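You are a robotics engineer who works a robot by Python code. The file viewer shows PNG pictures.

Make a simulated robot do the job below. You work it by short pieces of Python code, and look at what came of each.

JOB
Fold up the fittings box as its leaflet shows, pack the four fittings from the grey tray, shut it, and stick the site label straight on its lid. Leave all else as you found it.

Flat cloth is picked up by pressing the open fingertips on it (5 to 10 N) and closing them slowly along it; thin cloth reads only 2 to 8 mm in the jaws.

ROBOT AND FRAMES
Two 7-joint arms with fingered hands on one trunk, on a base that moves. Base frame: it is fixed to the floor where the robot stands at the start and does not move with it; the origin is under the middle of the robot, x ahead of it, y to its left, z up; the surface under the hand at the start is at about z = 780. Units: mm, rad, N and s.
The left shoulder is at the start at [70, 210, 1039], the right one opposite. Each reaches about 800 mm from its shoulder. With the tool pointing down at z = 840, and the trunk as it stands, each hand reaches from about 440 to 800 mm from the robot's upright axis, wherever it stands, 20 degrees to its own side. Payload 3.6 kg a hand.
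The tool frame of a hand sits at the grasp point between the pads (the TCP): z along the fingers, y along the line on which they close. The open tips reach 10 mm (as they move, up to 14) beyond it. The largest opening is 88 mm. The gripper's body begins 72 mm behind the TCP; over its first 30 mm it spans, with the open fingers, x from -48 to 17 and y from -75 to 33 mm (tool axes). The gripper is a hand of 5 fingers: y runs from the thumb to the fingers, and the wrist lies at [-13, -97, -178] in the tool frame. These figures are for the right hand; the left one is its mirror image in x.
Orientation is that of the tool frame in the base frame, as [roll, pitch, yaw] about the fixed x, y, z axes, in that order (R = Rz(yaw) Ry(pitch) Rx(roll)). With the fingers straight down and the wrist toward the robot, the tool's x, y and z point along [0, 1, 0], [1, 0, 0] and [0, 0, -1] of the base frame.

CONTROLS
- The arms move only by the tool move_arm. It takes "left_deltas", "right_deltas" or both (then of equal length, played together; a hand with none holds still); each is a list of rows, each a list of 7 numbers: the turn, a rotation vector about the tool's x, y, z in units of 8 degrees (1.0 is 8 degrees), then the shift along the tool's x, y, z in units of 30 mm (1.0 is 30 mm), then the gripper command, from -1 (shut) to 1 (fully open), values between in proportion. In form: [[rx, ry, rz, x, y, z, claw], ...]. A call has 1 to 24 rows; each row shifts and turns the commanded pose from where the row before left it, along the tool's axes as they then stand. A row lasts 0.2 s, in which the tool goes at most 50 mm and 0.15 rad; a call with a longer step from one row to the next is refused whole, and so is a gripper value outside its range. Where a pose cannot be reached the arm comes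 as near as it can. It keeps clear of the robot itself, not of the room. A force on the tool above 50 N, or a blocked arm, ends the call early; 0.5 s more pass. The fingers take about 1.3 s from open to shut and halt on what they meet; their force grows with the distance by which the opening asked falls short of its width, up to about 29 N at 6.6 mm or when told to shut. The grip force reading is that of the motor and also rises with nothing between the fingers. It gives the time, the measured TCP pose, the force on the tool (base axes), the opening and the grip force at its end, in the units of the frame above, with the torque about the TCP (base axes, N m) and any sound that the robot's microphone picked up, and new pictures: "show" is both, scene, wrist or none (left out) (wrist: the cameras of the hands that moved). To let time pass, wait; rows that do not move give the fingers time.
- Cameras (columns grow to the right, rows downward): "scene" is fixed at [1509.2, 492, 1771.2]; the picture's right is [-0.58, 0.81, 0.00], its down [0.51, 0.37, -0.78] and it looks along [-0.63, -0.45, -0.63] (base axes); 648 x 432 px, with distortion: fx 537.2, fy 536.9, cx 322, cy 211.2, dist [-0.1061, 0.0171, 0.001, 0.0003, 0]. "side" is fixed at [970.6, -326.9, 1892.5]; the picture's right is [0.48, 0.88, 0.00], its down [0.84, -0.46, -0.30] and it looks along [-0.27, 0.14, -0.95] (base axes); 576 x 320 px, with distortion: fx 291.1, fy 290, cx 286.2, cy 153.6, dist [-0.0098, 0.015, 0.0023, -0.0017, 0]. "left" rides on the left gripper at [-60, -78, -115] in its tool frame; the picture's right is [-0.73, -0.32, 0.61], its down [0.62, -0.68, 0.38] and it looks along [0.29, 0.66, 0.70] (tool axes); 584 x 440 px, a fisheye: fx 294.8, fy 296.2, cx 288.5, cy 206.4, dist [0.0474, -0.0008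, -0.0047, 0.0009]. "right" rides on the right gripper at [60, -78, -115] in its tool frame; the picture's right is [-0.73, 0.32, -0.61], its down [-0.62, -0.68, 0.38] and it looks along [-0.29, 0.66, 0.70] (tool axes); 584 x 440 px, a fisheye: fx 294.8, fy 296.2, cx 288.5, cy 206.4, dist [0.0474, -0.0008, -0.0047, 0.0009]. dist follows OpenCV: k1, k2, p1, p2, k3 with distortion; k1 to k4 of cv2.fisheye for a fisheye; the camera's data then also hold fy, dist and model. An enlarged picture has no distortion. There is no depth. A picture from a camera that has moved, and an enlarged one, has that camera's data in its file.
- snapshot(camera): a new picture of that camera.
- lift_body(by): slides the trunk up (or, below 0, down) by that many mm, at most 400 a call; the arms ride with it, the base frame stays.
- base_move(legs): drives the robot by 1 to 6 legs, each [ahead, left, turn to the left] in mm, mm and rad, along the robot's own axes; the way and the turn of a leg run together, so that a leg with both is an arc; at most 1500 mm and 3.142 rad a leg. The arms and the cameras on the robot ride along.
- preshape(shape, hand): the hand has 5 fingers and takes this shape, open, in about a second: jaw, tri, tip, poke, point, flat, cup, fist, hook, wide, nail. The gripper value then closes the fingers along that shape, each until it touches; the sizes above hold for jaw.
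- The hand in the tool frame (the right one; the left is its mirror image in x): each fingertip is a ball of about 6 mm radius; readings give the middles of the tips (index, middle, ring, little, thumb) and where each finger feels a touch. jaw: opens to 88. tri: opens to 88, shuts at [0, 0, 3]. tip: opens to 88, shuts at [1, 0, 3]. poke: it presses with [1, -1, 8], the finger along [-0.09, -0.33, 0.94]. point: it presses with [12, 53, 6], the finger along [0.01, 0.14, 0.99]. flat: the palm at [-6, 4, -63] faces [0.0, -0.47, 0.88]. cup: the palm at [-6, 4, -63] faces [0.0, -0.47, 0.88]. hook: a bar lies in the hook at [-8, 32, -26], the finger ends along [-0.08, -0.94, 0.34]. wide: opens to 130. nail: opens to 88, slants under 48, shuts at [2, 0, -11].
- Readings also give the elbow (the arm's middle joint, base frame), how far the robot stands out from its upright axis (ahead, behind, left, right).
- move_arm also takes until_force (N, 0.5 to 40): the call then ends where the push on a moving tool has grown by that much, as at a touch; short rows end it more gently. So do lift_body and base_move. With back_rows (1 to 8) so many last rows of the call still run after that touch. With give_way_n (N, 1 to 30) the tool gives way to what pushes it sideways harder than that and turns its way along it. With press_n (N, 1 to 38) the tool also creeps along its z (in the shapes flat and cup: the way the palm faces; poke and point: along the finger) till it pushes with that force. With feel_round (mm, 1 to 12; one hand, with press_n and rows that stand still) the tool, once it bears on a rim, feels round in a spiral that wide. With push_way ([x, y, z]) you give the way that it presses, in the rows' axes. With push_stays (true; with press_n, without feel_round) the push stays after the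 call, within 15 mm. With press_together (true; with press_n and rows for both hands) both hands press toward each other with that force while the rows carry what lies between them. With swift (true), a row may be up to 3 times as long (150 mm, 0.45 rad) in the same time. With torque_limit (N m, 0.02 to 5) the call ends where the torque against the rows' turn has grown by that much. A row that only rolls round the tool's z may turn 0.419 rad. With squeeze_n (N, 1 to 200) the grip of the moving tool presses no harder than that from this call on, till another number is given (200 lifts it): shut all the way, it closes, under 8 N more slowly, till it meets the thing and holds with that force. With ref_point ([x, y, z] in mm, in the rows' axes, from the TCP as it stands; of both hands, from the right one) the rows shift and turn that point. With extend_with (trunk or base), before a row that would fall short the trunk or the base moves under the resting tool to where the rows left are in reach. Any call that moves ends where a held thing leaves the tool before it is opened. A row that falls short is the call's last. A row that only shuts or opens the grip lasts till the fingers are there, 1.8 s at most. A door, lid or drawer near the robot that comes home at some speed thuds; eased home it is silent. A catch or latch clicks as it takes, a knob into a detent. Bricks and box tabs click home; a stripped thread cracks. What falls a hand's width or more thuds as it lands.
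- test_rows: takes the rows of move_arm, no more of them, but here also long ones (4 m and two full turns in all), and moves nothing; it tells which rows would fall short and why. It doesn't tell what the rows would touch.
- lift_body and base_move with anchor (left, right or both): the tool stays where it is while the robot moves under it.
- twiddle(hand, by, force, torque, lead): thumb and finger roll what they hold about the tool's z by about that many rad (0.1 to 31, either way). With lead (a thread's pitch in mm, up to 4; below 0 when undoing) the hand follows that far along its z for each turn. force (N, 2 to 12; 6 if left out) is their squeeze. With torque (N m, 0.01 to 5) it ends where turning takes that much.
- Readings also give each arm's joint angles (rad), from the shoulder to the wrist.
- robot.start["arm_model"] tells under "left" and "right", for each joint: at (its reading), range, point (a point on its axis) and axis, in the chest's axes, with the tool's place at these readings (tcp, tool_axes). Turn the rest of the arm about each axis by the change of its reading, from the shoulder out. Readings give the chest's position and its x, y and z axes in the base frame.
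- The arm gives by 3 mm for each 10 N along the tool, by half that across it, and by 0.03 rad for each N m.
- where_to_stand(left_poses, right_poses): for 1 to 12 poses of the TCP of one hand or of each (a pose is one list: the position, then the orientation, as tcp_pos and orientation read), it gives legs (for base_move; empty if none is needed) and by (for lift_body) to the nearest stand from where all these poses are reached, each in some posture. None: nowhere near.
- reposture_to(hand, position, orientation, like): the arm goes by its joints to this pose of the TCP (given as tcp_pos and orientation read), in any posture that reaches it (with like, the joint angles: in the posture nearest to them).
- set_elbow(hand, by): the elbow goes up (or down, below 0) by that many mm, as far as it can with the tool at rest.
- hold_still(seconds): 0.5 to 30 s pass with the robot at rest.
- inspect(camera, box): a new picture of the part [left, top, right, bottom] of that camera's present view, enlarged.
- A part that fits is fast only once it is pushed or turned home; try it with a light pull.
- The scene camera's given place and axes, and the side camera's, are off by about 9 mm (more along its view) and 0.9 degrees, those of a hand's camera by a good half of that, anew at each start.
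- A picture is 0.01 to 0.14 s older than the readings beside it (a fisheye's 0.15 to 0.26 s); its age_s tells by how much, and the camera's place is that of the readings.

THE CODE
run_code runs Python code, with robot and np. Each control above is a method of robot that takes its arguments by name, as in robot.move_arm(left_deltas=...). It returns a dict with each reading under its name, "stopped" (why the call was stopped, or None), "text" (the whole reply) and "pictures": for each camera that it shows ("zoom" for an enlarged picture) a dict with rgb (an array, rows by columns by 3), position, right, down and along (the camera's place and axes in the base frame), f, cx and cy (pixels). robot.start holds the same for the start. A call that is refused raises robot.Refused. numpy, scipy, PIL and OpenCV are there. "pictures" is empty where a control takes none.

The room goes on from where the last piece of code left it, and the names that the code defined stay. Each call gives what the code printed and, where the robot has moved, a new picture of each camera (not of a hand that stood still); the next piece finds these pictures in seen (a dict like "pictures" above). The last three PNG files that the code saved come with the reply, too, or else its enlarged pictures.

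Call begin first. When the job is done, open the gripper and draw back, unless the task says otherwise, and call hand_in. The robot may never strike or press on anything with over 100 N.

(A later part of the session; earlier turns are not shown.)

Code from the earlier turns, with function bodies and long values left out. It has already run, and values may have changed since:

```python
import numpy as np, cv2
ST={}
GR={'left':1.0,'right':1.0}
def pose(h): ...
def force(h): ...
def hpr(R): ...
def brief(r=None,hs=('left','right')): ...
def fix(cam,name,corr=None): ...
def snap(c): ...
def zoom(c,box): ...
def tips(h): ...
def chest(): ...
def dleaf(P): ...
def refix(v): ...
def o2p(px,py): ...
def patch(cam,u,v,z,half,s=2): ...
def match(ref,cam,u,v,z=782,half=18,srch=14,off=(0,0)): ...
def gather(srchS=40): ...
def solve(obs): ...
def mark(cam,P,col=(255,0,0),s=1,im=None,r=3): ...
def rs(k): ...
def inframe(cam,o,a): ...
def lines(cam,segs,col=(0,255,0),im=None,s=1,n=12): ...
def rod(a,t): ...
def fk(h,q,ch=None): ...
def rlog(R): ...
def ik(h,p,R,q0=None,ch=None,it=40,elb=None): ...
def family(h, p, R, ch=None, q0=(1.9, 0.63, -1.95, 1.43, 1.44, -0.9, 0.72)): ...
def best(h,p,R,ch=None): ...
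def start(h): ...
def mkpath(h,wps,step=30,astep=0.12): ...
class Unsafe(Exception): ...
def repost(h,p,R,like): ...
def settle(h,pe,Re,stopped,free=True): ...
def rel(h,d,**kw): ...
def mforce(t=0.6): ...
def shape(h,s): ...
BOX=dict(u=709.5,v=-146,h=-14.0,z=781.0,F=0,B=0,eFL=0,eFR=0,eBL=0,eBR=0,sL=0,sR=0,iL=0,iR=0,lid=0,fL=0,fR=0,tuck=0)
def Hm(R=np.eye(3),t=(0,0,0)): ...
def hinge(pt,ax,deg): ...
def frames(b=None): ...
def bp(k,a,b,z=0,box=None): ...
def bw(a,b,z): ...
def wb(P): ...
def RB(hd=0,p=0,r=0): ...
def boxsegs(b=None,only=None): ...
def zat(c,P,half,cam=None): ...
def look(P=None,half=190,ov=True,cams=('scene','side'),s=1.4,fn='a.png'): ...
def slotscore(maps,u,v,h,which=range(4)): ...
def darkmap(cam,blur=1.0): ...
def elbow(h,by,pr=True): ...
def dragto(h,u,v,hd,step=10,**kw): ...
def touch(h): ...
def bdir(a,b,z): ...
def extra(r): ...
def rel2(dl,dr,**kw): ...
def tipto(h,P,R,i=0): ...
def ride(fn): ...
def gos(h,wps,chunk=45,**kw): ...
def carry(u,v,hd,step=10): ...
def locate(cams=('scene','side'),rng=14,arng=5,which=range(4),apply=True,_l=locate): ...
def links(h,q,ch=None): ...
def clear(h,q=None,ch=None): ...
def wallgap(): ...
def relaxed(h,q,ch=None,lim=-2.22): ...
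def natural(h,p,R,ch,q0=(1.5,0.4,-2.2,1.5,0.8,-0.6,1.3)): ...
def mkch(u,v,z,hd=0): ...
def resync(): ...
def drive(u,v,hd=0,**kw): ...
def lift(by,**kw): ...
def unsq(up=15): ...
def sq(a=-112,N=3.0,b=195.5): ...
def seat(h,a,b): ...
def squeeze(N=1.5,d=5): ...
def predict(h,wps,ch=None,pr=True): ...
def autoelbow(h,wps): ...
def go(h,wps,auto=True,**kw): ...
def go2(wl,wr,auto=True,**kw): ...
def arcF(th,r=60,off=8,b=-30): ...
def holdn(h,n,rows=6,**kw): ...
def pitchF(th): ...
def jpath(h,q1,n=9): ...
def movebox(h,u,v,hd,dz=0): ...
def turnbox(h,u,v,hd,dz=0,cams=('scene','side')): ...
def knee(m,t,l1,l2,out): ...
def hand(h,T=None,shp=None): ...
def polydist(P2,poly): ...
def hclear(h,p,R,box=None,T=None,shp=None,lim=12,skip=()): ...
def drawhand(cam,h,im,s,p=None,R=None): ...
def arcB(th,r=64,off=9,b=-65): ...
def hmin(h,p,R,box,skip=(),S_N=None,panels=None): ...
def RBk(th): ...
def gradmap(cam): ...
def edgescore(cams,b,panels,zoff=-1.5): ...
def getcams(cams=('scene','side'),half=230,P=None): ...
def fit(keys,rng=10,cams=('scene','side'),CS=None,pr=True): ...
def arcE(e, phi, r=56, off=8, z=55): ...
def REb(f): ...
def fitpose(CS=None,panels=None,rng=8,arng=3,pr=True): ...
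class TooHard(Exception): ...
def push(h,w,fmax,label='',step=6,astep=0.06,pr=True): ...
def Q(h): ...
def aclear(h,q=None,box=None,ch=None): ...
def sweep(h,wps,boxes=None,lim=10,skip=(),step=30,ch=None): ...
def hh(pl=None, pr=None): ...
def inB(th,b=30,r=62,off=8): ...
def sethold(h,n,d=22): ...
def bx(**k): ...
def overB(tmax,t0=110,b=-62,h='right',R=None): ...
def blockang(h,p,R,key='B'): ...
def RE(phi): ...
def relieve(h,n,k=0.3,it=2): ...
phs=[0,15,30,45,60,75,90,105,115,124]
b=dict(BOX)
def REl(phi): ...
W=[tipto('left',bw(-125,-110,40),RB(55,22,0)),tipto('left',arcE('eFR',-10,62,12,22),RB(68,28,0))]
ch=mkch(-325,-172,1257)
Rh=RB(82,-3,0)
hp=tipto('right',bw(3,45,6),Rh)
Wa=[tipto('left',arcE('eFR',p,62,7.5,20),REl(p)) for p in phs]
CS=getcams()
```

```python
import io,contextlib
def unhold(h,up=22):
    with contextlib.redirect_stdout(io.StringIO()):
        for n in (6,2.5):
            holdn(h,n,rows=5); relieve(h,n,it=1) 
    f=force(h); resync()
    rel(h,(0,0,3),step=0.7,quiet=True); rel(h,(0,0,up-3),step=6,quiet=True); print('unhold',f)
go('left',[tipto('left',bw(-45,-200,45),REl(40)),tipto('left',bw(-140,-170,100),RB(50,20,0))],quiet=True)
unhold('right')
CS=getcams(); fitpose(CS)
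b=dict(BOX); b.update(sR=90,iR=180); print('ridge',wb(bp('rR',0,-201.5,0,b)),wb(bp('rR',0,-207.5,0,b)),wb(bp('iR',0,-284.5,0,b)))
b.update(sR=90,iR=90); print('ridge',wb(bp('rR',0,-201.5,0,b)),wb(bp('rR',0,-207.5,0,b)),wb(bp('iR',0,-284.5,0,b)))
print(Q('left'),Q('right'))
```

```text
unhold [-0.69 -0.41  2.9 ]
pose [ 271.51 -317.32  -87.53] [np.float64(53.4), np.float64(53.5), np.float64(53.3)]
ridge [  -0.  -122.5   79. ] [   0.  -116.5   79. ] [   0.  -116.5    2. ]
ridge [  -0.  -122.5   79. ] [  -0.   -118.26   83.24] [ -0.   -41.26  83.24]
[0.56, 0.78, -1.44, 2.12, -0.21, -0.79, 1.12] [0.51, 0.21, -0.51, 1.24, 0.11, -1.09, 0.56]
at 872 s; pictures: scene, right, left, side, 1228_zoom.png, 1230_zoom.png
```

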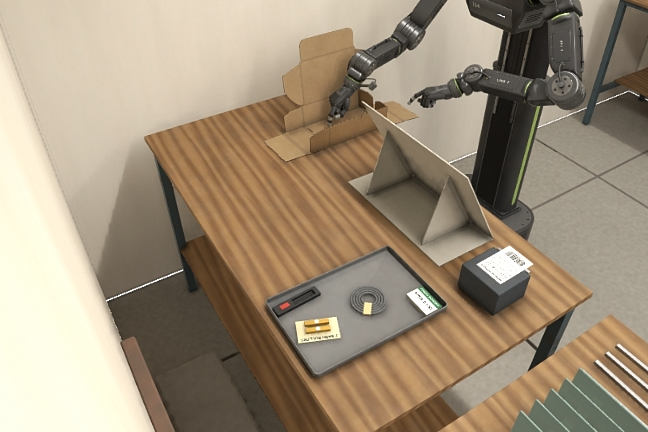

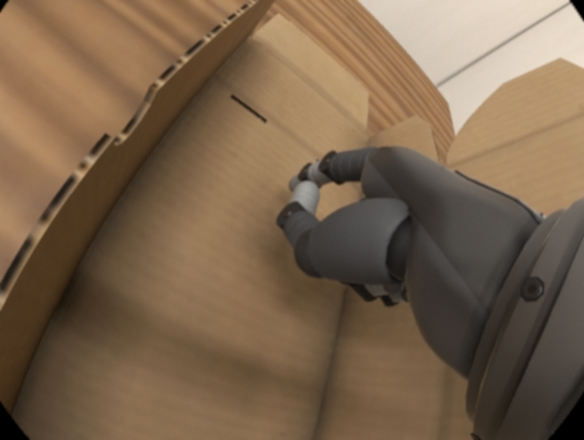

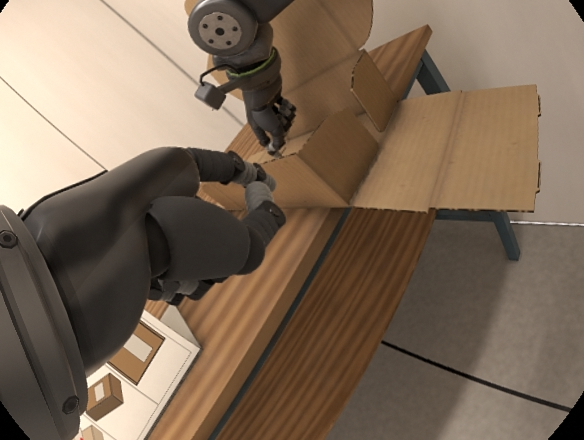

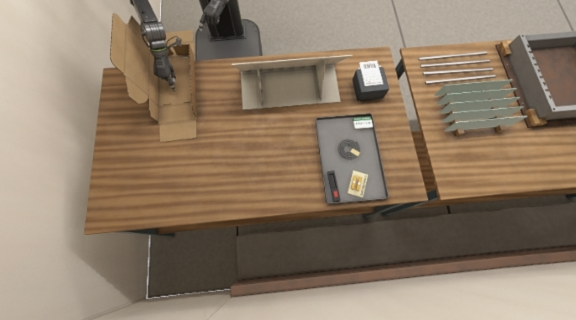

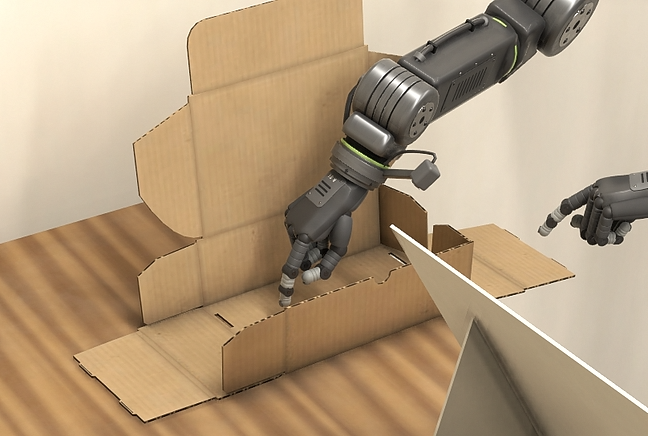

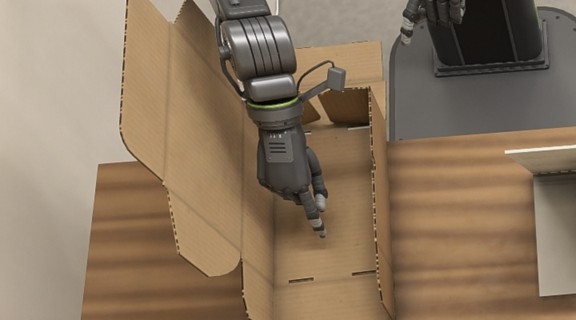

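```python
W=[tipto('right',bw(0,30,110),RB(82,8,0)),tipto('right',bw(0,-140,125),RB(86,18,0)),tipto('right',bw(10,-200,90),RB(88,24,0))]
sweep('right',W); go('right',W,quiet=True)
shape('right','jaw'); print(GR)
p,R=pose('right'); print(((np.array(tips('right'))-p)@R).round(0).tolist())
def jawT(h,w):
    s=1 if h=='right' else -1; y=6+w/2
    return np.array([[5*s,y,2.5],[-9*s,y,3],[-23*s,y,0],[-36*s,y,-13],[0,-y,2]])
def sidepose(h,sb,bb,z,pitch,w=88,a0=-8,dh=0):
    # fingers' tip line at (bb,z); bb is measured outward-negative as on the R side
    R=RB(-sb*90+dh,pitch,0); P=bw(a0,-sb*bb,z)
    return P-R@np.array([0,6+w/2,3]),R
def C_(psi,r=50,off=7.5):
    t=np.radians(psi); return -116.5+r*np.cos(t)+off*np.sin(t), 79-r*np.sin(t)+off*np.cos(t)
PH1=[(-252,-78),(-252,-30),(-250,5),(-232,62),(-190,108),(-155,126),(-128,130)]
PH2=[]
for psi,pt in [(-60,25),(-30,25),(0,24),(20,15),(40,6),(60,0),(75,0),(84,0)]:
    bb,z=C_(psi); w=88 if psi<-30 else (bb+130)/np.cos(np.radians(pt))-12+(6 if psi<0 else 0)
    PH2.append((psi,bb,z,pt,min(88,w)))
print(np.round(PH2,1))
W1=[sidepose('right',-1,bb,z,25) for bb,z in PH1]; W2=[sidepose('right',-1,bb,z,pt,w) for psi,bb,z,pt,w in PH2]
hl=tipto('left',bw(0,25,6),RB(20,-8,0))
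for (u,v,z,hd) in [(-265,-190,1257,0),(-280,-185,1230,-15),(-300,-170,1200,-20)]:
    ch=mkch(u,v,z,hd); print(u,v,z,hd)
    q,e=ik('left',*hl,np.array([1.25,-0.17,-1.69,0.7,1.5,-0.82,-0.18]),ch=ch,it=100); print(' L',np.round(q,2),round(e,3),clear('left',q,ch))
    q=np.array(ST['right_joint angles'])
    for w in [W1[0],W1[2],W1[4],W1[6],W2[2],W2[4],W2[-1]]:
        q,e=ik('right',*w,q,ch=ch,it=100); print('  R',np.round(q,2),round(e,3),clear('right',q,ch),aclear('right',q,BOX,ch))
```

```text
0 [0.36, 0.3, -0.49, 1.69, -0.01, -1.21, 0.65] e0.000 [238, 190, 138] (21, 'fR') {}
1 [-0.23, 0.53, -0.48, 2.29, -0.32, -1.09, 0.82] e0.000 [278, 127, 182] (53, 'fR') {}
2 [-0.55, 0.55, -0.41, 2.25, -0.66, -0.75, 1.04] e0.000 [349, 118, 253] (154, 'fR') {}
{'left': 1, 'right': 1.0}
[[5.0, 50.0, 2.0], [-9.0, 43.0, 4.0], [-25.0, 43.0, 2.0], [-38.0, 38.0, -11.0], [1.0, -47.0, 2.0]]
[[ -60.   -98.   126.1   25.    88. ]
 [ -30.   -76.9  110.5   25.    52.5]
 [   0.   -66.5   86.5   24.    57.5]
 [  20.   -67.    68.9   15.    53.3]
 [  40.   -73.4   52.6    6.    44.9]
 [  60.   -85.    39.4    0.    33. ]
 [  75.   -96.3   32.6    0.    21.7]
 [  84.  -103.8   30.1    0.    14.2]]
-265 -190 1257 0
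 L [ 1.08 -0.03 -1.67  0.71  1.56 -0.69 -0.51] 0.0 {'leaf': 126, 'wall': 439, 'table': 108}
  R [-0.68  0.25 -0.46  1.62 -1.9  -0.49  2.07] 0.0 {'leaf': 390, 'wall': 183, 'table': 274} (136, 'iR')
  R [-0.92  0.1  -0.26  2.   -1.62 -0.24  1.58] 0.0 {'leaf': 378, 'wall': 222, 'table': 283} (170, 'iR')
  R [-0.76  0.33 -0.43  2.37 -0.8  -0.66  0.86] 0.0 {'leaf': 348, 'wall': 160, 'table': 272} (191, 'fR')
  R [-0.5   0.35 -0.45  2.36 -0.57 -0.85  0.72] 0.001 {'leaf': 319, 'wall': 155, 'table': 239} (139, 'fR')
  R [-0.25  0.31 -0.45  2.09 -0.45 -0.82  0.7 ] 0.0 {'leaf': 277, 'wall': 167, 'table': 163} (76, 'fR')
  R [-0.08  0.32 -0.48  2.04 -0.14 -1.16  0.57] 0.0 {'leaf': 274, 'wall': 164, 'table': 153} (56, 'fR')
  R [-0.07  0.32 -0.48  2.   -0.08 -1.22  0.56] 0.0 {'leaf': 276, 'wall': 165, 'table': 143} (53, 'fR')
-280 -185 1230 -15
 L [ 1.19  0.41 -1.76  1.17  1.43 -0.62 -0.13] 0.001 {'leaf': 116, 'wall': 439, 'table': 108}
  R [-0.63  0.14 -0.4   1.71 -1.65 -0.14  1.59] 0.0 {'leaf': 390, 'wall': 248, 'table': 274} (136, 'iR')
  R [-0.62  0.39 -0.6   2.07 -0.97 -0.47  1.04] 0.0 {'leaf': 378, 'wall': 181, 'table': 283} (170, 'iR')
  R [-0.35  0.45 -0.73  2.36 -0.55 -0.89  0.71] 0.0 {'leaf': 348, 'wall': 150, 'table': 272} (191, 'fR')
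  R [-0.12  0.36 -0.73  2.28 -0.38 -1.01  0.61] 0.0 {'leaf': 319, 'wall': 158, 'table': 239} (139, 'fR')
  R [ 0.07  0.26 -0.72  1.97 -0.3  -0.91  0.61] 0.0 {'leaf': 277, 'wall': 174, 'table': 163} (76, 'fR')
  R [ 0.21  0.21 -0.73  1.88 -0.04 -1.22  0.51] 0.0 {'leaf': 274, 'wall': 176, 'table': 153} (56, 'fR')
  R [ 0.21  0.2  -0.73  1.84  0.01 -1.28  0.49] 0.0 {'leaf': 276, 'wall': 177, 'table': 143} (53, 'fR')
-300 -170 1200 -20
 L [ 1.25  0.51 -1.75  1.22  1.45 -0.66 -0.09] 0.0 {'leaf': 113, 'wall': 439, 'table': 108}
  R [-0.47  0.34 -0.61  1.82 -1.   -0.32  1.1 ] 0.0 {'leaf': 390, 'wall': 212, 'table': 274} (136, 'iR')
  R [-0.42  0.51 -0.75  2.15 -0.72 -0.62  0.92] 0.0 {'leaf': 378, 'wall': 162, 'table': 283} (170, 'iR')
  R [-0.12  0.48 -0.82  2.37 -0.37 -1.02  0.66] 0.0 {'leaf': 348, 'wall': 147, 'table': 272} (191, 'fR')
  R [ 0.09  0.36 -0.8   2.26 -0.23 -1.11  0.59] 0.0 {'leaf': 319, 'wall': 158, 'table': 239} (139, 'fR')
  R [ 0.24  0.24 -0.8   1.92 -0.18 -0.97  0.59] 0.0 {'leaf': 277, 'wall': 175, 'table': 163} (76, 'fR')
  R [ 0.38  0.18 -0.81  1.81  0.07 -1.26  0.5 ] 0.0 {'leaf': 274, 'wall': 179, 'table': 153} (56, 'fR')
  R [ 0.38  0.18 -0.81  1.78  0.12 -1.33  0.48] 0.0 {'leaf': 276, 'wall': 180, 'table': 143} (53, 'fR')
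at 876 s; pictures: scene, right, side
```

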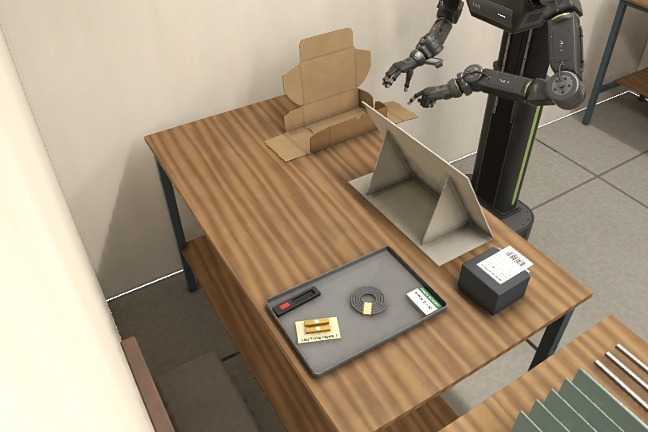

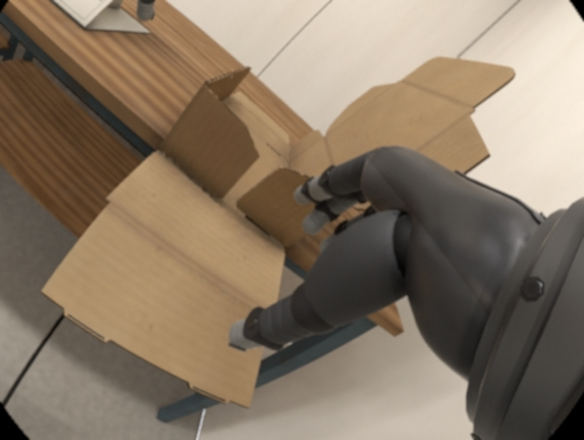

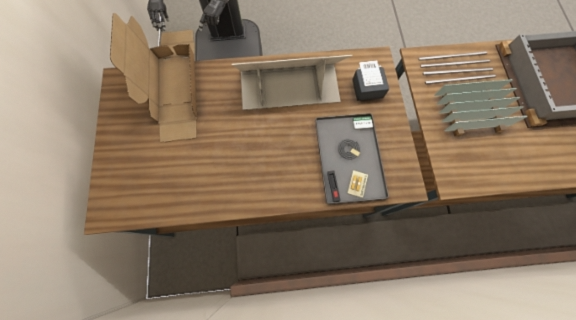

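```python
lift(-35,anchor='both'); drive(-308,-168,-20,anchor='both'); resync()
Rl=RB(20,-8,0)
W=[tipto('left',bw(-100,-40,130),RB(35,12,0)),tipto('left',bw(-5,25,125),RB(22,2,0)),tipto('left',bw(0,25,20),Rl)]
sweep('left',W,lim=14); go('left',W,quiet=True); sethold('left',15); relieve('left',15)
W=[sidepose('right',-1,-260,70,25),sidepose('right',-1,-305,20,25),sidepose('right',-1,-305,-78,25),W1[0]]
sweep('right',W,lim=14); go('right',W,test=True)
print([hh(None,w) for w in W1+W2])
for psi in (-60,-30,0,30,60):
    b=dict(BOX); b.update(sR=90,iR=90+psi); print(psi,hclear('left',*pose('left'),box=b,lim=30,skip=('bot','F')))
```

```text
chest [-323.82 -170.5  1226.  ] None {'leaf': 211, 'wall': 561, 'table': 221} {'leaf': 373, 'wall': 107, 'table': 270} 123
base T [-306.26 -169.49] hd -20.3 None {'leaf': 212, 'wall': 562, 'table': 222} {'leaf': 373, 'wall': 148, 'table': 271} 156
0 [0.91, 1.12, -1.38, 2.07, 0.57, -0.62, 0.75] e0.000 [144, 535, 187] (218, 'F') {}
1 [1.25, 0.71, -1.55, 1.49, 1.32, -0.68, 0.03] e0.000 [138, 447, 195] (184, 'F') {}
2 [1.15, 0.49, -1.61, 1.13, 1.42, -0.71, -0.18] e0.000 [121, 439, 122] (96, 'F') {'Lm/F': 13, 'Tb/F': 5, 'Tp/F': 8, 'Ld/F': 11}
holder left [-0.16 25.88  3.9 ] {'I': [-0.2, 26.5, -1.9]} True
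left [ 288.33 -263.07  794.3 ] hpr [-67.57  -6.51  -0.17] F [-2.24  4.37 15.5 ] w 80.6 gf 0.1 elb [ 110.   26. 1097.]
relieve [-1.01  3.81 13.5 ] [-0.62 24.72  3.25]
relieve [ 0.77  1.98 14.7 ] [-0.79 24.7   3.27]
0 [-0.43, 0.54, -0.73, 2.3, -0.6, -0.71, 0.78] e0.000 [377, 151, 283] (205, 'iR') {}
1 [-0.63, 0.51, -0.63, 2.17, -0.86, -0.48, 0.96] e0.000 [398, 165, 321] (220, 'iR') {}
2 [-0.68, 0.13, -0.33, 1.76, -1.3, 0.01, 1.17] e0.001 [420, 197, 327] (187, 'iR') {}
3 [-0.44, 0.28, -0.58, 1.7, -1.11, -0.24, 1.19] e0.001 [390, 229, 274] (136, 'iR') {'Rp/iR': 5, 'Ip/iR': 7, 'Mp/iR': 7, 'Lp/iR': 11, 'Lm/iR': 11, 'Rm/iR': 12}
predict right worst {'leaf': 377, 'wall': 151, 'table': 274} end {'leaf': 390, 'wall': 229, 'table': 274} err 0.001 q [-0.44, 0.28, -0.58, 1.7, -1.11, -0.24, 1.19] elbow [-438. -415.  943.]
['every row is in reach']
[(263, 'cam', 'Ip'), (234, 'cam', 'Ip'), (216, 'cam', 'Ip'), (178, 'cam', 'Id'), (130, 'cam', 'Id'), (100, 'cam', 'Id'), (82, 'cam', 'Id'), (68, 'cam', 'Id'), (59, 'cam', 'Im'), (60, 'palm', 'Id'), (59, 'palm', 'Id'), (56, 'Tp', 'Id'), (58, 'Tp', 'Id'), (63, 'Tp', 'Id'), (67, 'Tp', 'Id')]
-60 {'Tb/F': -4, 'Id/bot': -2, 'Tp/F': 0, 'Id/table': 0, 'Ld/F': 6, 'Lm/F': 10, 'Rd/F': 11, 'cam/iR': 11, 'Im/bot': 13, 'palm/F': 14, 'Rm/F': 15, 'Md/F': 16, 'Mm/bot': 20, 'Mp/bot': 20, 'Mm/F': 20, 'Td/bot': 22, 'Rp/bot': 23, 'Rm/bot': 23, 'Lp/F': 24, 'ring/F': 24, 'Tp/bot': 26, 'Td/F': 28}
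-30 {'Tb/F': -4, 'Id/bot': -2, 'Tp/F': 0, 'Id/table': 0, 'Ld/F': 6, 'Lm/F': 10, 'Rd/F': 11, 'Im/bot': 13, 'cam/iR': 13, 'palm/F': 14, 'Rm/F': 15, 'Md/F': 16, 'Mm/bot': 20, 'Mp/bot': 20, 'Mm/F': 20, 'Td/bot': 22, 'Rp/bot': 23, 'Rm/bot': 23, 'Lp/F': 24, 'ring/F': 24, 'Tp/bot': 26, 'Td/F': 28}
0 {'Tb/F': -4, 'Id/bot': -2, 'Tp/F': 0, 'Id/table': 0, 'Ld/F': 6, 'Lm/F': 10, 'Rd/F': 11, 'Im/bot': 13, 'palm/F': 14, 'Rm/F': 15, 'Md/F': 16, 'Mm/bot': 20, 'Mp/bot': 20, 'Mm/F': 20, 'Td/bot': 22, 'Rp/bot': 23, 'Rm/bot': 23, 'Lp/F': 24, 'ring/F': 24, 'Tp/bot': 26, 'Td/F': 28, 'Tb/iR': 28}
30 {'Tb/F': -4, 'Id/bot': -2, 'Tp/F': 0, 'Id/table': 0, 'Ld/F': 6, 'Lm/F': 10, 'Rd/F': 11, 'Im/bot': 13, 'palm/F': 14, 'Rm/F': 15, 'Md/F': 16, 'Mm/bot': 20, 'Mp/bot': 20, 'Mm/F': 20, 'Td/bot': 22, 'Rp/bot': 23, 'Rm/bot': 23, 'Lp/F': 24, 'ring/F': 24, 'Tp/bot': 26, 'Td/F': 28}
60 {'Tb/F': -4, 'Id/bot': -2, 'Tp/F': 0, 'Id/table': 0, 'Ld/F': 6, 'Lm/F': 10, 'Rd/F': 11, 'Im/bot': 13, 'palm/F': 14, 'Rm/F': 15, 'Md/F': 16, 'Mm/bot': 20, 'Mp/bot': 20, 'Mm/F': 20, 'Td/bot': 22, 'Rp/bot': 23, 'Rm/bot': 23, 'Lp/F': 24, 'ring/F': 24, 'Tp/bot': 26, 'Td/F': 28}
at 892 s; pictures: scene, left, side
```

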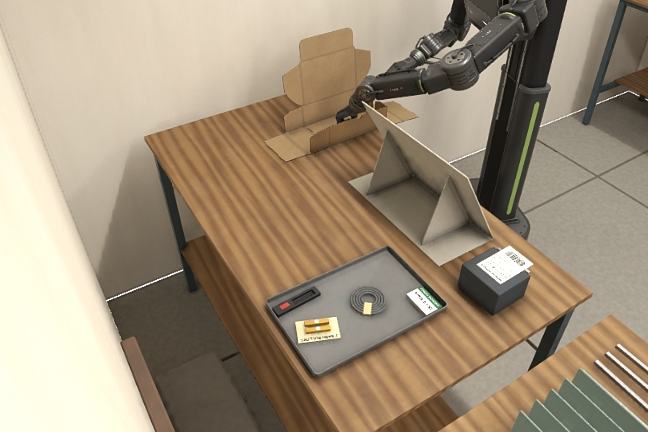

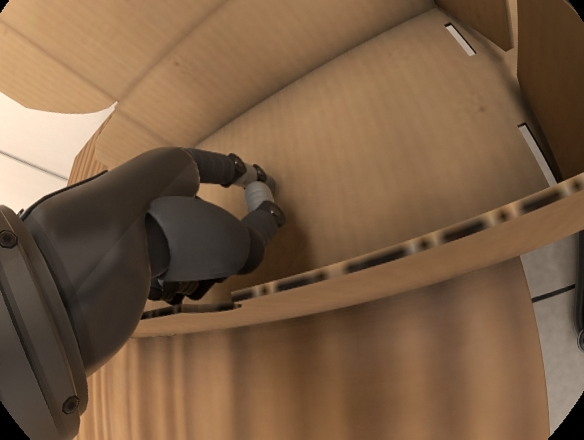

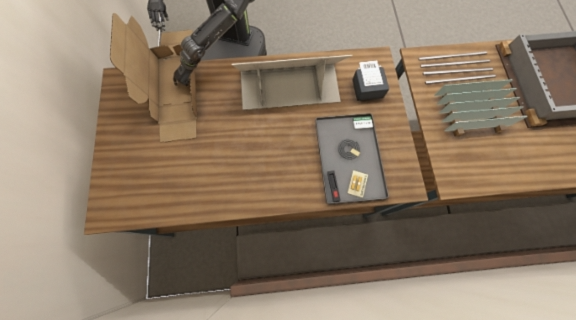

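```python
unhold('left')
Rl=RB(16,-11,0); hl=tipto('left',bw(17,48,5),Rl)
for psi in (-60,-30,0):
    b=dict(BOX); b.update(sR=90,iR=90+psi); print(psi,hclear('left',*hl,box=b,lim=30))
Wl=[tipto('left',bw(17,48,22),Rl)]; sweep('left',Wl); go('left',Wl,quiet=True,step=12); sethold('left',15); relieve('left',15)
CS=getcams(); fitpose(CS); fit(['F','B','eFR','eBR','sR'],CS=CS)
W1=[sidepose('right',-1,bb,z,25) for bb,z in PH1]
W=[sidepose('right',-1,-260,70,25),sidepose('right',-1,-305,20,25),sidepose('right',-1,-305,-82,22),sidepose('right',-1,-254,-82,22)]
go('right',W,quiet=True); print(Q('right'),force('right'))
look()
```

```text
unhold [ 0.25 -0.33  3.9 ]
-60 {'Id/bot': 0, 'Id/table': 2, 'Im/bot': 15, 'Tb/F': 18, 'Mm/bot': 22, 'Mp/bot': 22, 'Tp/F': 23, 'Td/bot': 24, 'Rp/bot': 25, 'Rm/bot': 25, 'cam/iR': 28, 'Tp/bot': 30}
-30 {'Id/bot': 0, 'Id/table': 2, 'cam/iR': 13, 'Im/bot': 15, 'Tb/F': 18, 'Mm/bot': 22, 'Mp/bot': 22, 'Tp/F': 23, 'Td/bot': 24, 'Rp/bot': 25, 'Rm/bot': 25, 'Tp/bot': 30}
0 {'Id/bot': 0, 'Id/table': 2, 'Im/bot': 15, 'Tb/F': 18, 'Mm/bot': 22, 'Mp/bot': 22, 'Tp/F': 23, 'Td/bot': 24, 'Rp/bot': 25, 'Rm/bot': 25, 'Tp/bot': 30}
0 [1.15, 0.34, -1.52, 0.86, 1.53, -0.83, -0.45] e0.000 [122, 418, 128] (98, 'F') {}
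holder left [16.25 50.53  5.69] {'I': [18.7, 52.5, -0.2]} True
left [ 315.85 -279.09  797.  ] hpr [-71.35  -9.77  -0.12] F [-1.25  3.6  13.  ] w 80.6 gf 0.0 elb [ 106.  -27. 1097.]
relieve [-1.11  2.79 13.9 ] [18.35 47.86  6.42]
relieve [-1.91  2.88 13.8 ] [16.22 48.06  5.25]
pose [ 272.29 -318.53  -87.01] [np.float64(53.4), np.float64(53.3), np.float64(50.6)]
{'F': (88.7, [89.0, 89.0]), 'B': (87.7, [88.0, 87.0]), 'eFR': (84.3, [84.0, 82.0]), 'eBR': (84.0, [83.0, 86.0]), 'sR': (-6.6, [-6.0, -7.0])}
[-0.4, 0.33, -0.62, 1.73, -0.87, -0.3, 1.01] [ 0.02  0.45 -0.1 ]
at 911 s; pictures: scene, right, left, side, a.png
```

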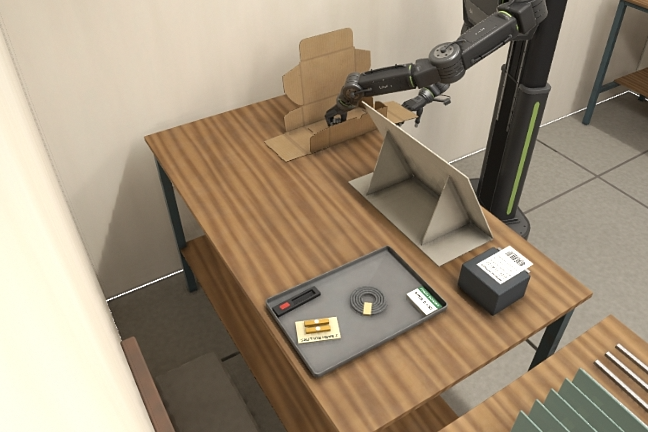

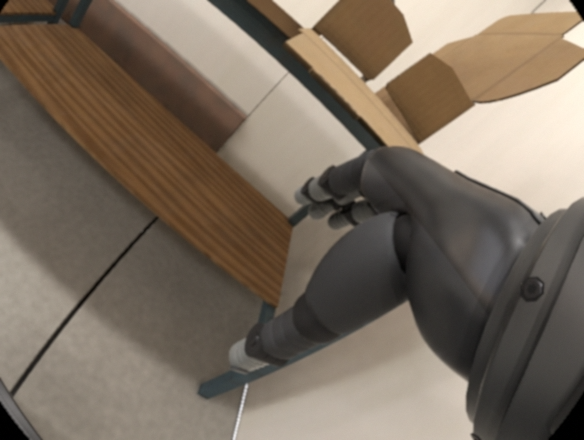

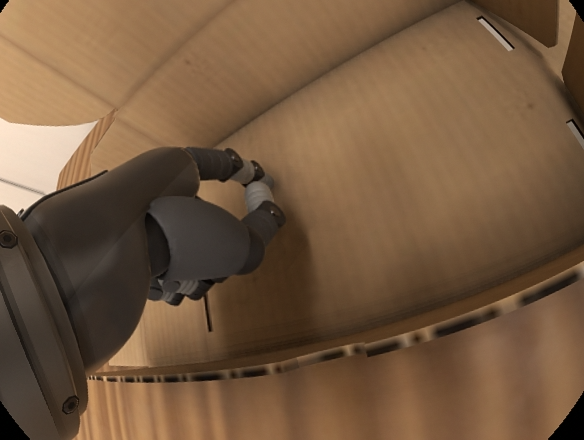

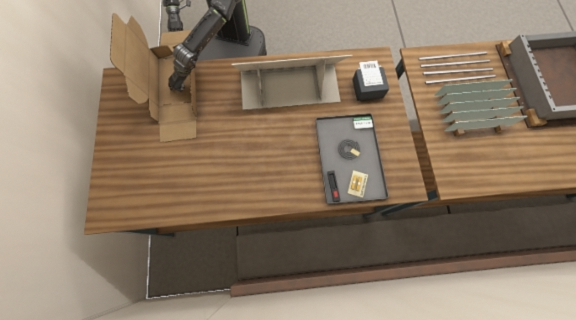

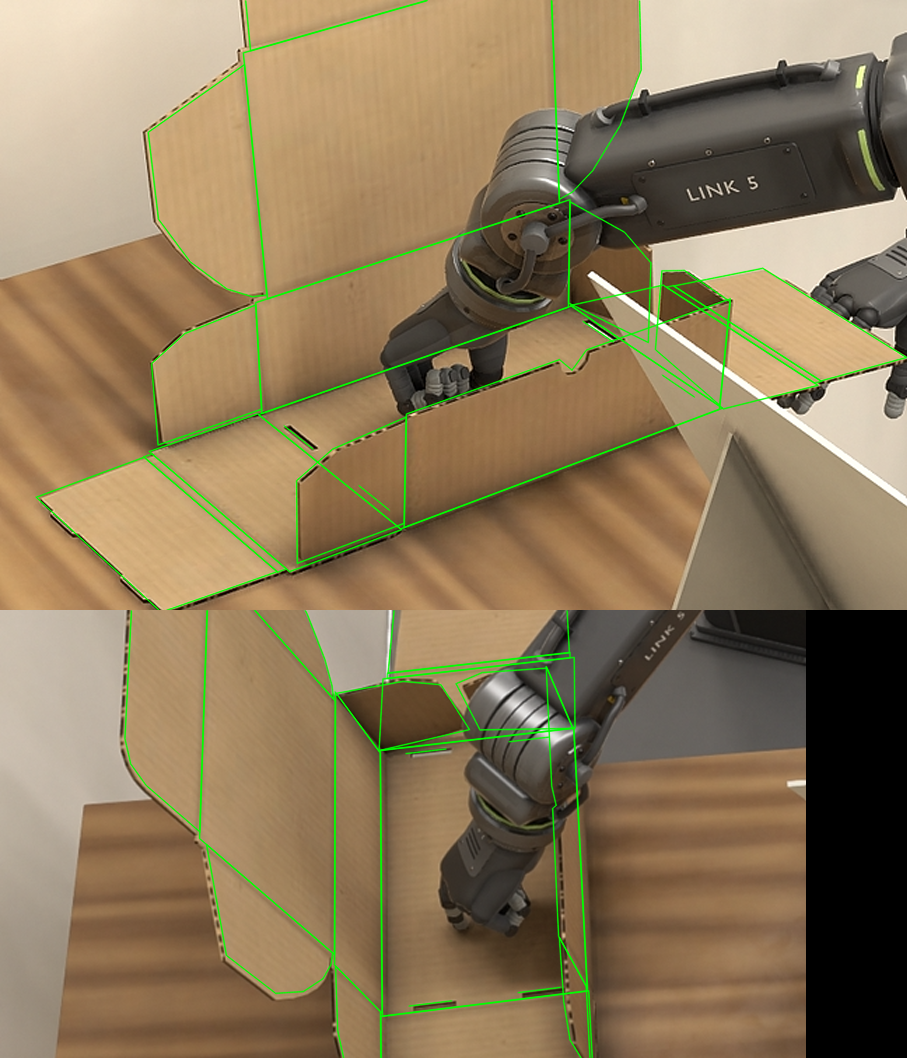

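```python
for (bb,z),w in list(zip(PH1,W1))[1:5]:
    push('right',w,6,'%d,%d'%(bb,z),step=8)
BOX['sR']=60; BOX['iR']=20; CS=getcams(); fit([('sR',25),('iR',25)],CS=CS); look(); print(Q('right'),force('left'))
```

```text
-252,-30 Fbox [-0.11 -0.2  -0.01] {'M': [2.4, -283.3, 22.0]}
-250,5 Fbox [-0.45 -0.11 -0.61] {'M': [2.6, -266.8, 50.1]}
-232,62 Fbox [ 0.04 -0.38 -0.48] {'M': [0.6, -239.0, 102.3]}
-190,108 Fbox [-0.59 -1.04  0.06] {'M': [2.3, -183.5, 123.7]}
{'sR': (55.9, [57.0, 55.0]), 'iR': (21.5, [22.0, 22.0])}
[-0.13, 0.46, -0.79, 2.27, -0.37, -0.91, 0.66] [-0.1  -0.26 15.  ]
at 921 s; pictures: scene, right, left, side, a.png
```

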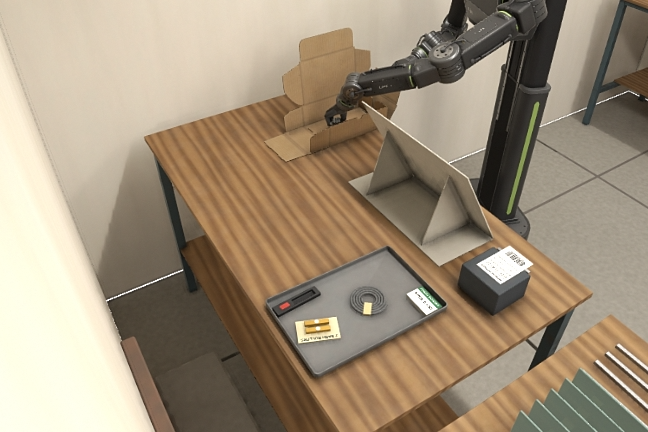

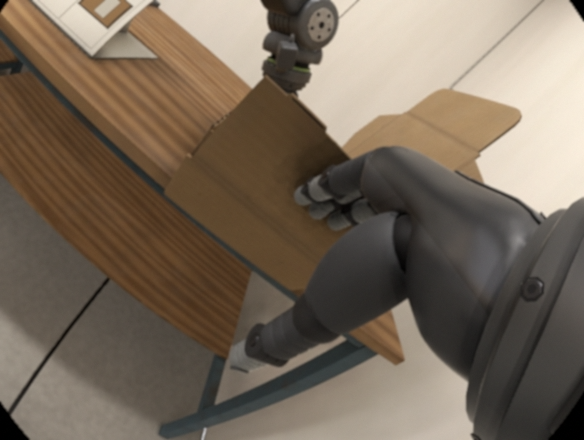

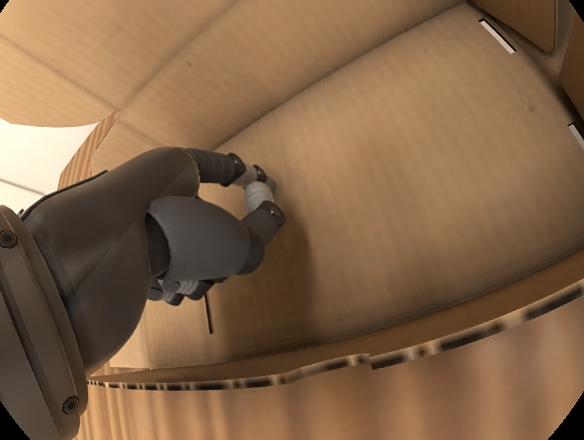

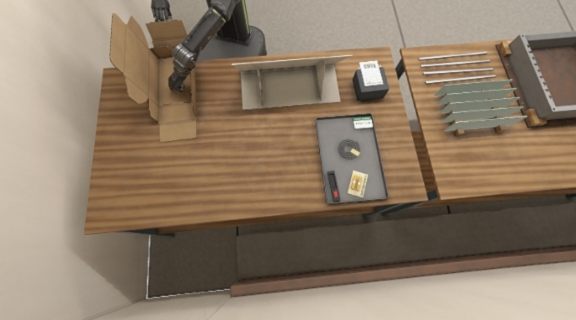

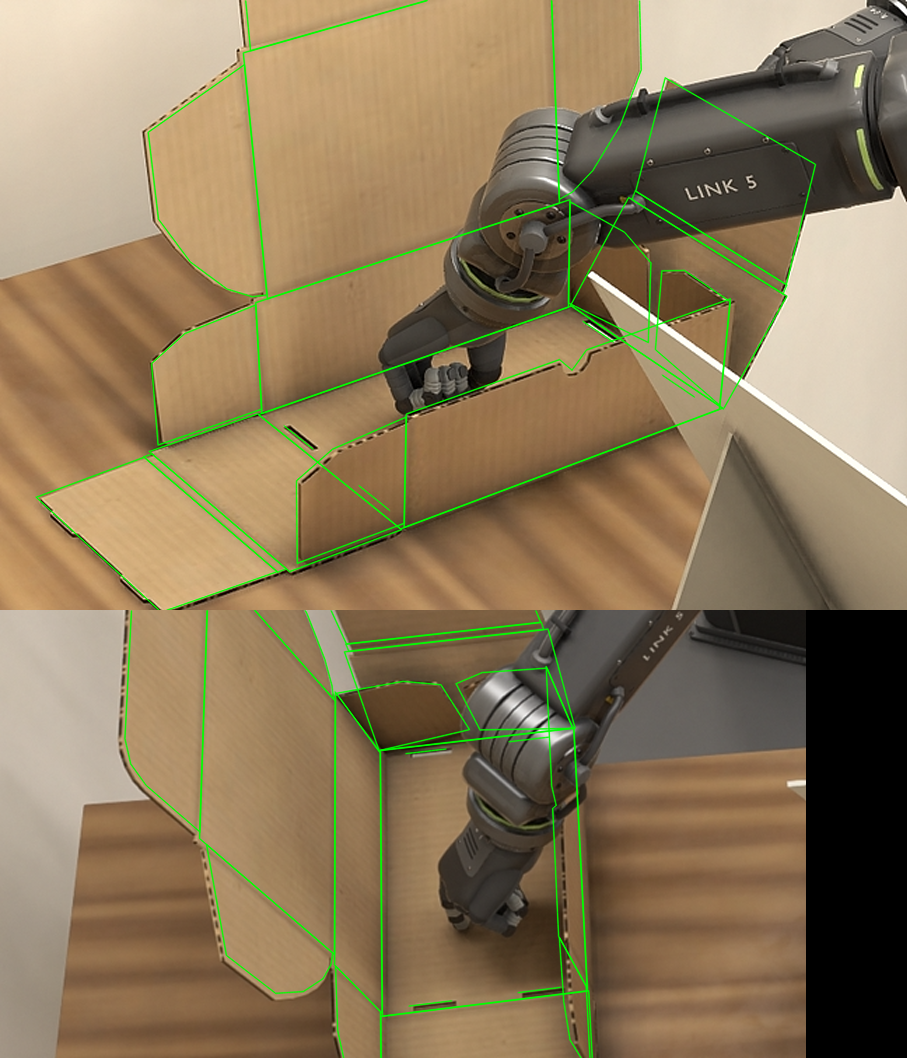

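```python
def pushg(h,w,wid,fmax,label='',step=6,**kw):
    g=float(np.clip(wid/44-1,-1,1))
    r=go(h,[w],g=g,step=step,astep=0.06,quiet=True,auto=False,**kw)
    t=touch(h); mforce(0.5); f=np.array(ST[h+'_mean force']) if False else None
    F=force(h); Fb=np.array([F@bdir(1,0,0),F@bdir(0,1,0),F[2]])
    T=[wb(x).round(0).tolist() for x in tips(h)]
    print(label,'Fbox',Fb.round(1),'w',ST[h+'_grip_width'],'gf',ST[h+'_gripper_force'],t,'I',T[0],'M',T[1],'T',T[4],ST['stopped'] or '', {k:v for k,v in ST.items() if 'sound' in k or 'hear' in k})
    if np.linalg.norm(F)>fmax: raise TooHard(label)
for (bb,z),w in list(zip(PH1,W1))[5:]:
    push('right',w,6,'%d,%d'%(bb,z),step=8)
W2=[sidepose('right',-1,bb,z,pt,w) for psi,bb,z,pt,w in PH2]
pushg('right',W2[0],88,7,'psi-60')
pushg('right',sidepose('right',-1,*C_(-45),25,72),72,7,'psi-45')
pushg('right',sidepose('right',-1,*C_(-30),25,62),62,7,'psi-30')
BOX['sR']=89; BOX['iR']=60; CS=getcams(); fit([('sR',12),('iR',25)],CS=CS); look(); print(Q('right'),force('left'))
```

```text
-155,126 Fbox [-0.21 -0.63  0.41] {'M': [2.0, -149.8, 142.9]}
-128,130 Fbox [ 0.53 -0.75  0.25] {'M': [0.2, -122.7, 129.0]}
psi-60 Fbox [-0.8 -2.2  1.1] w 81.5 gf 0.0 {'M': [0.1, -94.4, 122.5]} I [-14.0, -99.0, 127.0] M [1.0, -98.0, 127.0] T [-8.0, -190.0, 87.0]  {}
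psi-45 Fbox [ 0.2 -2.2  1.9] w 71.7 gf 0.0 {'M': [-0.5, -83.6, 114.2]} I [-13.0, -86.0, 120.0] M [0.0, -87.0, 121.0] T [-8.0, -163.0, 84.0]  {}
psi-30 Fbox [ 0.5 -1.3  1.2] w 63.3 gf 0.0 {'M': [0.1, -76.2, 104.3]} I [-13.0, -77.0, 111.0] M [1.0, -77.0, 112.0] T [-8.0, -144.0, 79.0]  {}
{'sR': (93.5, [93.0, 94.0]), 'iR': (61.5, [61.0, 63.0])}
[0.22, 0.26, -0.8, 1.93, -0.18, -0.93, 0.58] [-0.92 -0.4  16.7 ]
at 931 s; pictures: scene, right, left, side, a.png
```

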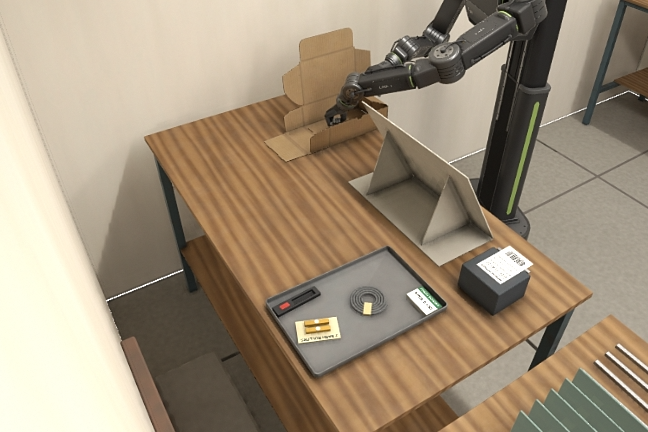

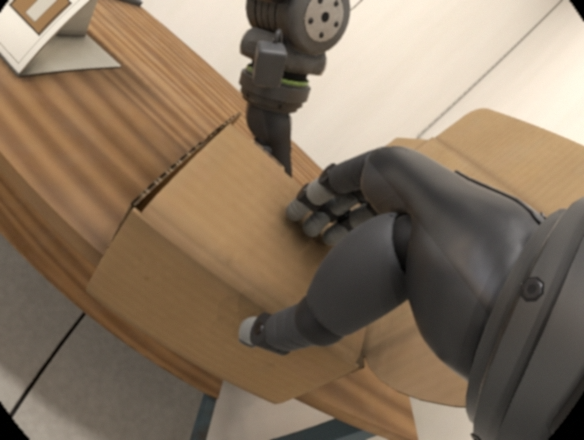

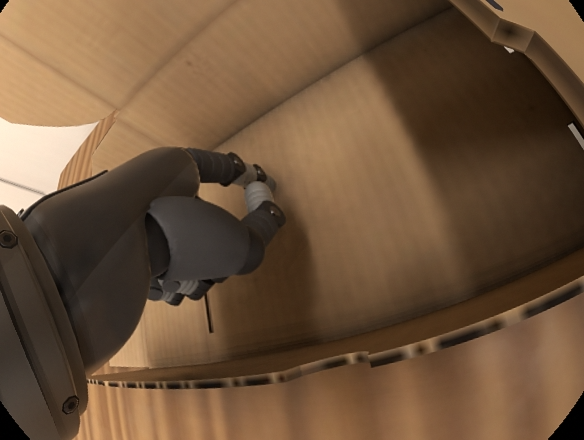

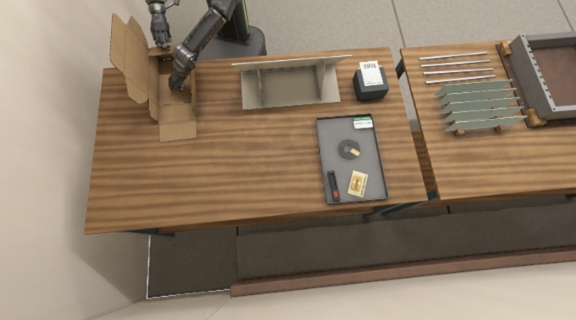

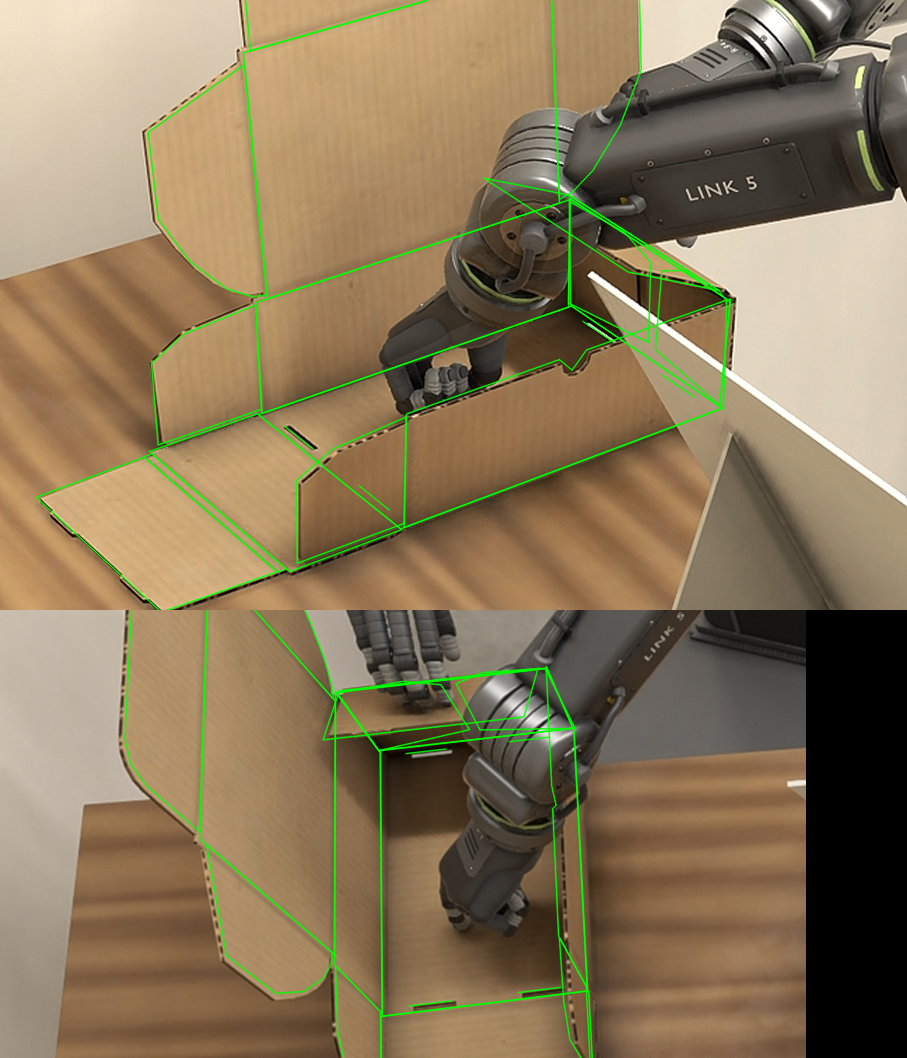

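```python
def ph2(h,sb,psi,pt,r=50,tb=-130,a0=-8,dh=0,ex=0):
    bb,z=C_(psi,r); w=(bb-tb)/np.cos(np.radians(pt))-12+ex
    return sidepose(h,sb,bb,z,pt,w,a0,dh),w
for psi,pt,ex in [(-15,25,2),(0,24,1),(15,18,0),(30,10,0),(45,4,0),(60,0,0)]:
    w,wid=ph2('right',-1,psi,pt,ex=ex); pushg('right',w,wid,8,'psi%d'%psi,step=4)
BOX['sR']=90; BOX['iR']=150; CS=getcams(); fit([('sR',12),('iR',25),'F','B'],CS=CS); look(); print(Q('right'),force('left'))
```

```text
psi-15 Fbox [ 0.5 -1.5  1.2] w 56.9 gf 0.1 {'M': [-1.0, -66.4, 93.1]} I [-14.0, -69.0, 99.0] M [1.0, -68.0, 101.0] T [-10.0, -133.0, 72.0]  {}
psi0 Fbox [0.5 0.4 1.4] w 59.0 gf 0.0 {'M': [-0.2, -61.3, 81.4]} I [-14.0, -66.0, 86.0] M [0.0, -65.0, 87.0] T [-9.0, -131.0, 59.0]  {}
psi15 Fbox [0.4 0.6 2.4] w 53.6 gf 0.1 {'M': [1.0, -63.1, 67.4]} I [-13.0, -66.0, 73.0] M [0.0, -65.0, 73.0] T [-8.0, -130.0, 53.0]  {}
psi30 Fbox [0.2 1.4 2. ] w 48.7 gf 0.0 {'I': [-13.2, -70.0, 55.9], 'M': [-0.0, -68.9, 54.2]} I [-14.0, -70.0, 60.0] M [0.0, -69.0, 59.0] T [-9.0, -129.0, 51.0]  {}
psi45 Fbox [ 0.3 -0.7  2.7] w 39.3 gf 1.5 {'I': [-13.8, -79.9, 46.1], 'M': [0.1, -78.6, 44.8], 'T': [-7.7, -121.3, 47.2]} I [-13.0, -76.0, 50.0] M [0.0, -76.0, 50.0] T [-8.0, -127.0, 46.0]  {}
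psi60 Fbox [0.3 0.6 2. ] w 31.6 gf 0.7 {'I': [-14.0, -91.8, 39.5], 'M': [-0.4, -91.7, 38.5], 'T': [-9.3, -121.0, 42.5]} I [-15.0, -85.0, 40.0] M [-0.0, -85.0, 40.0] T [-10.0, -126.0, 41.0]  {}
{'sR': (94.2, [94.0, 100.0]), 'iR': (143.8, [143.0, 145.0]), 'F': (87.0, [87.0, 87.0]), 'B': (89.9, [91.0, 90.0])}
[0.5, 0.22, -0.93, 1.66, 0.2, -1.23, 0.57] [ 3.26  1.53 15.7 ]
at 942 s; pictures: scene, right, side, a.png
```

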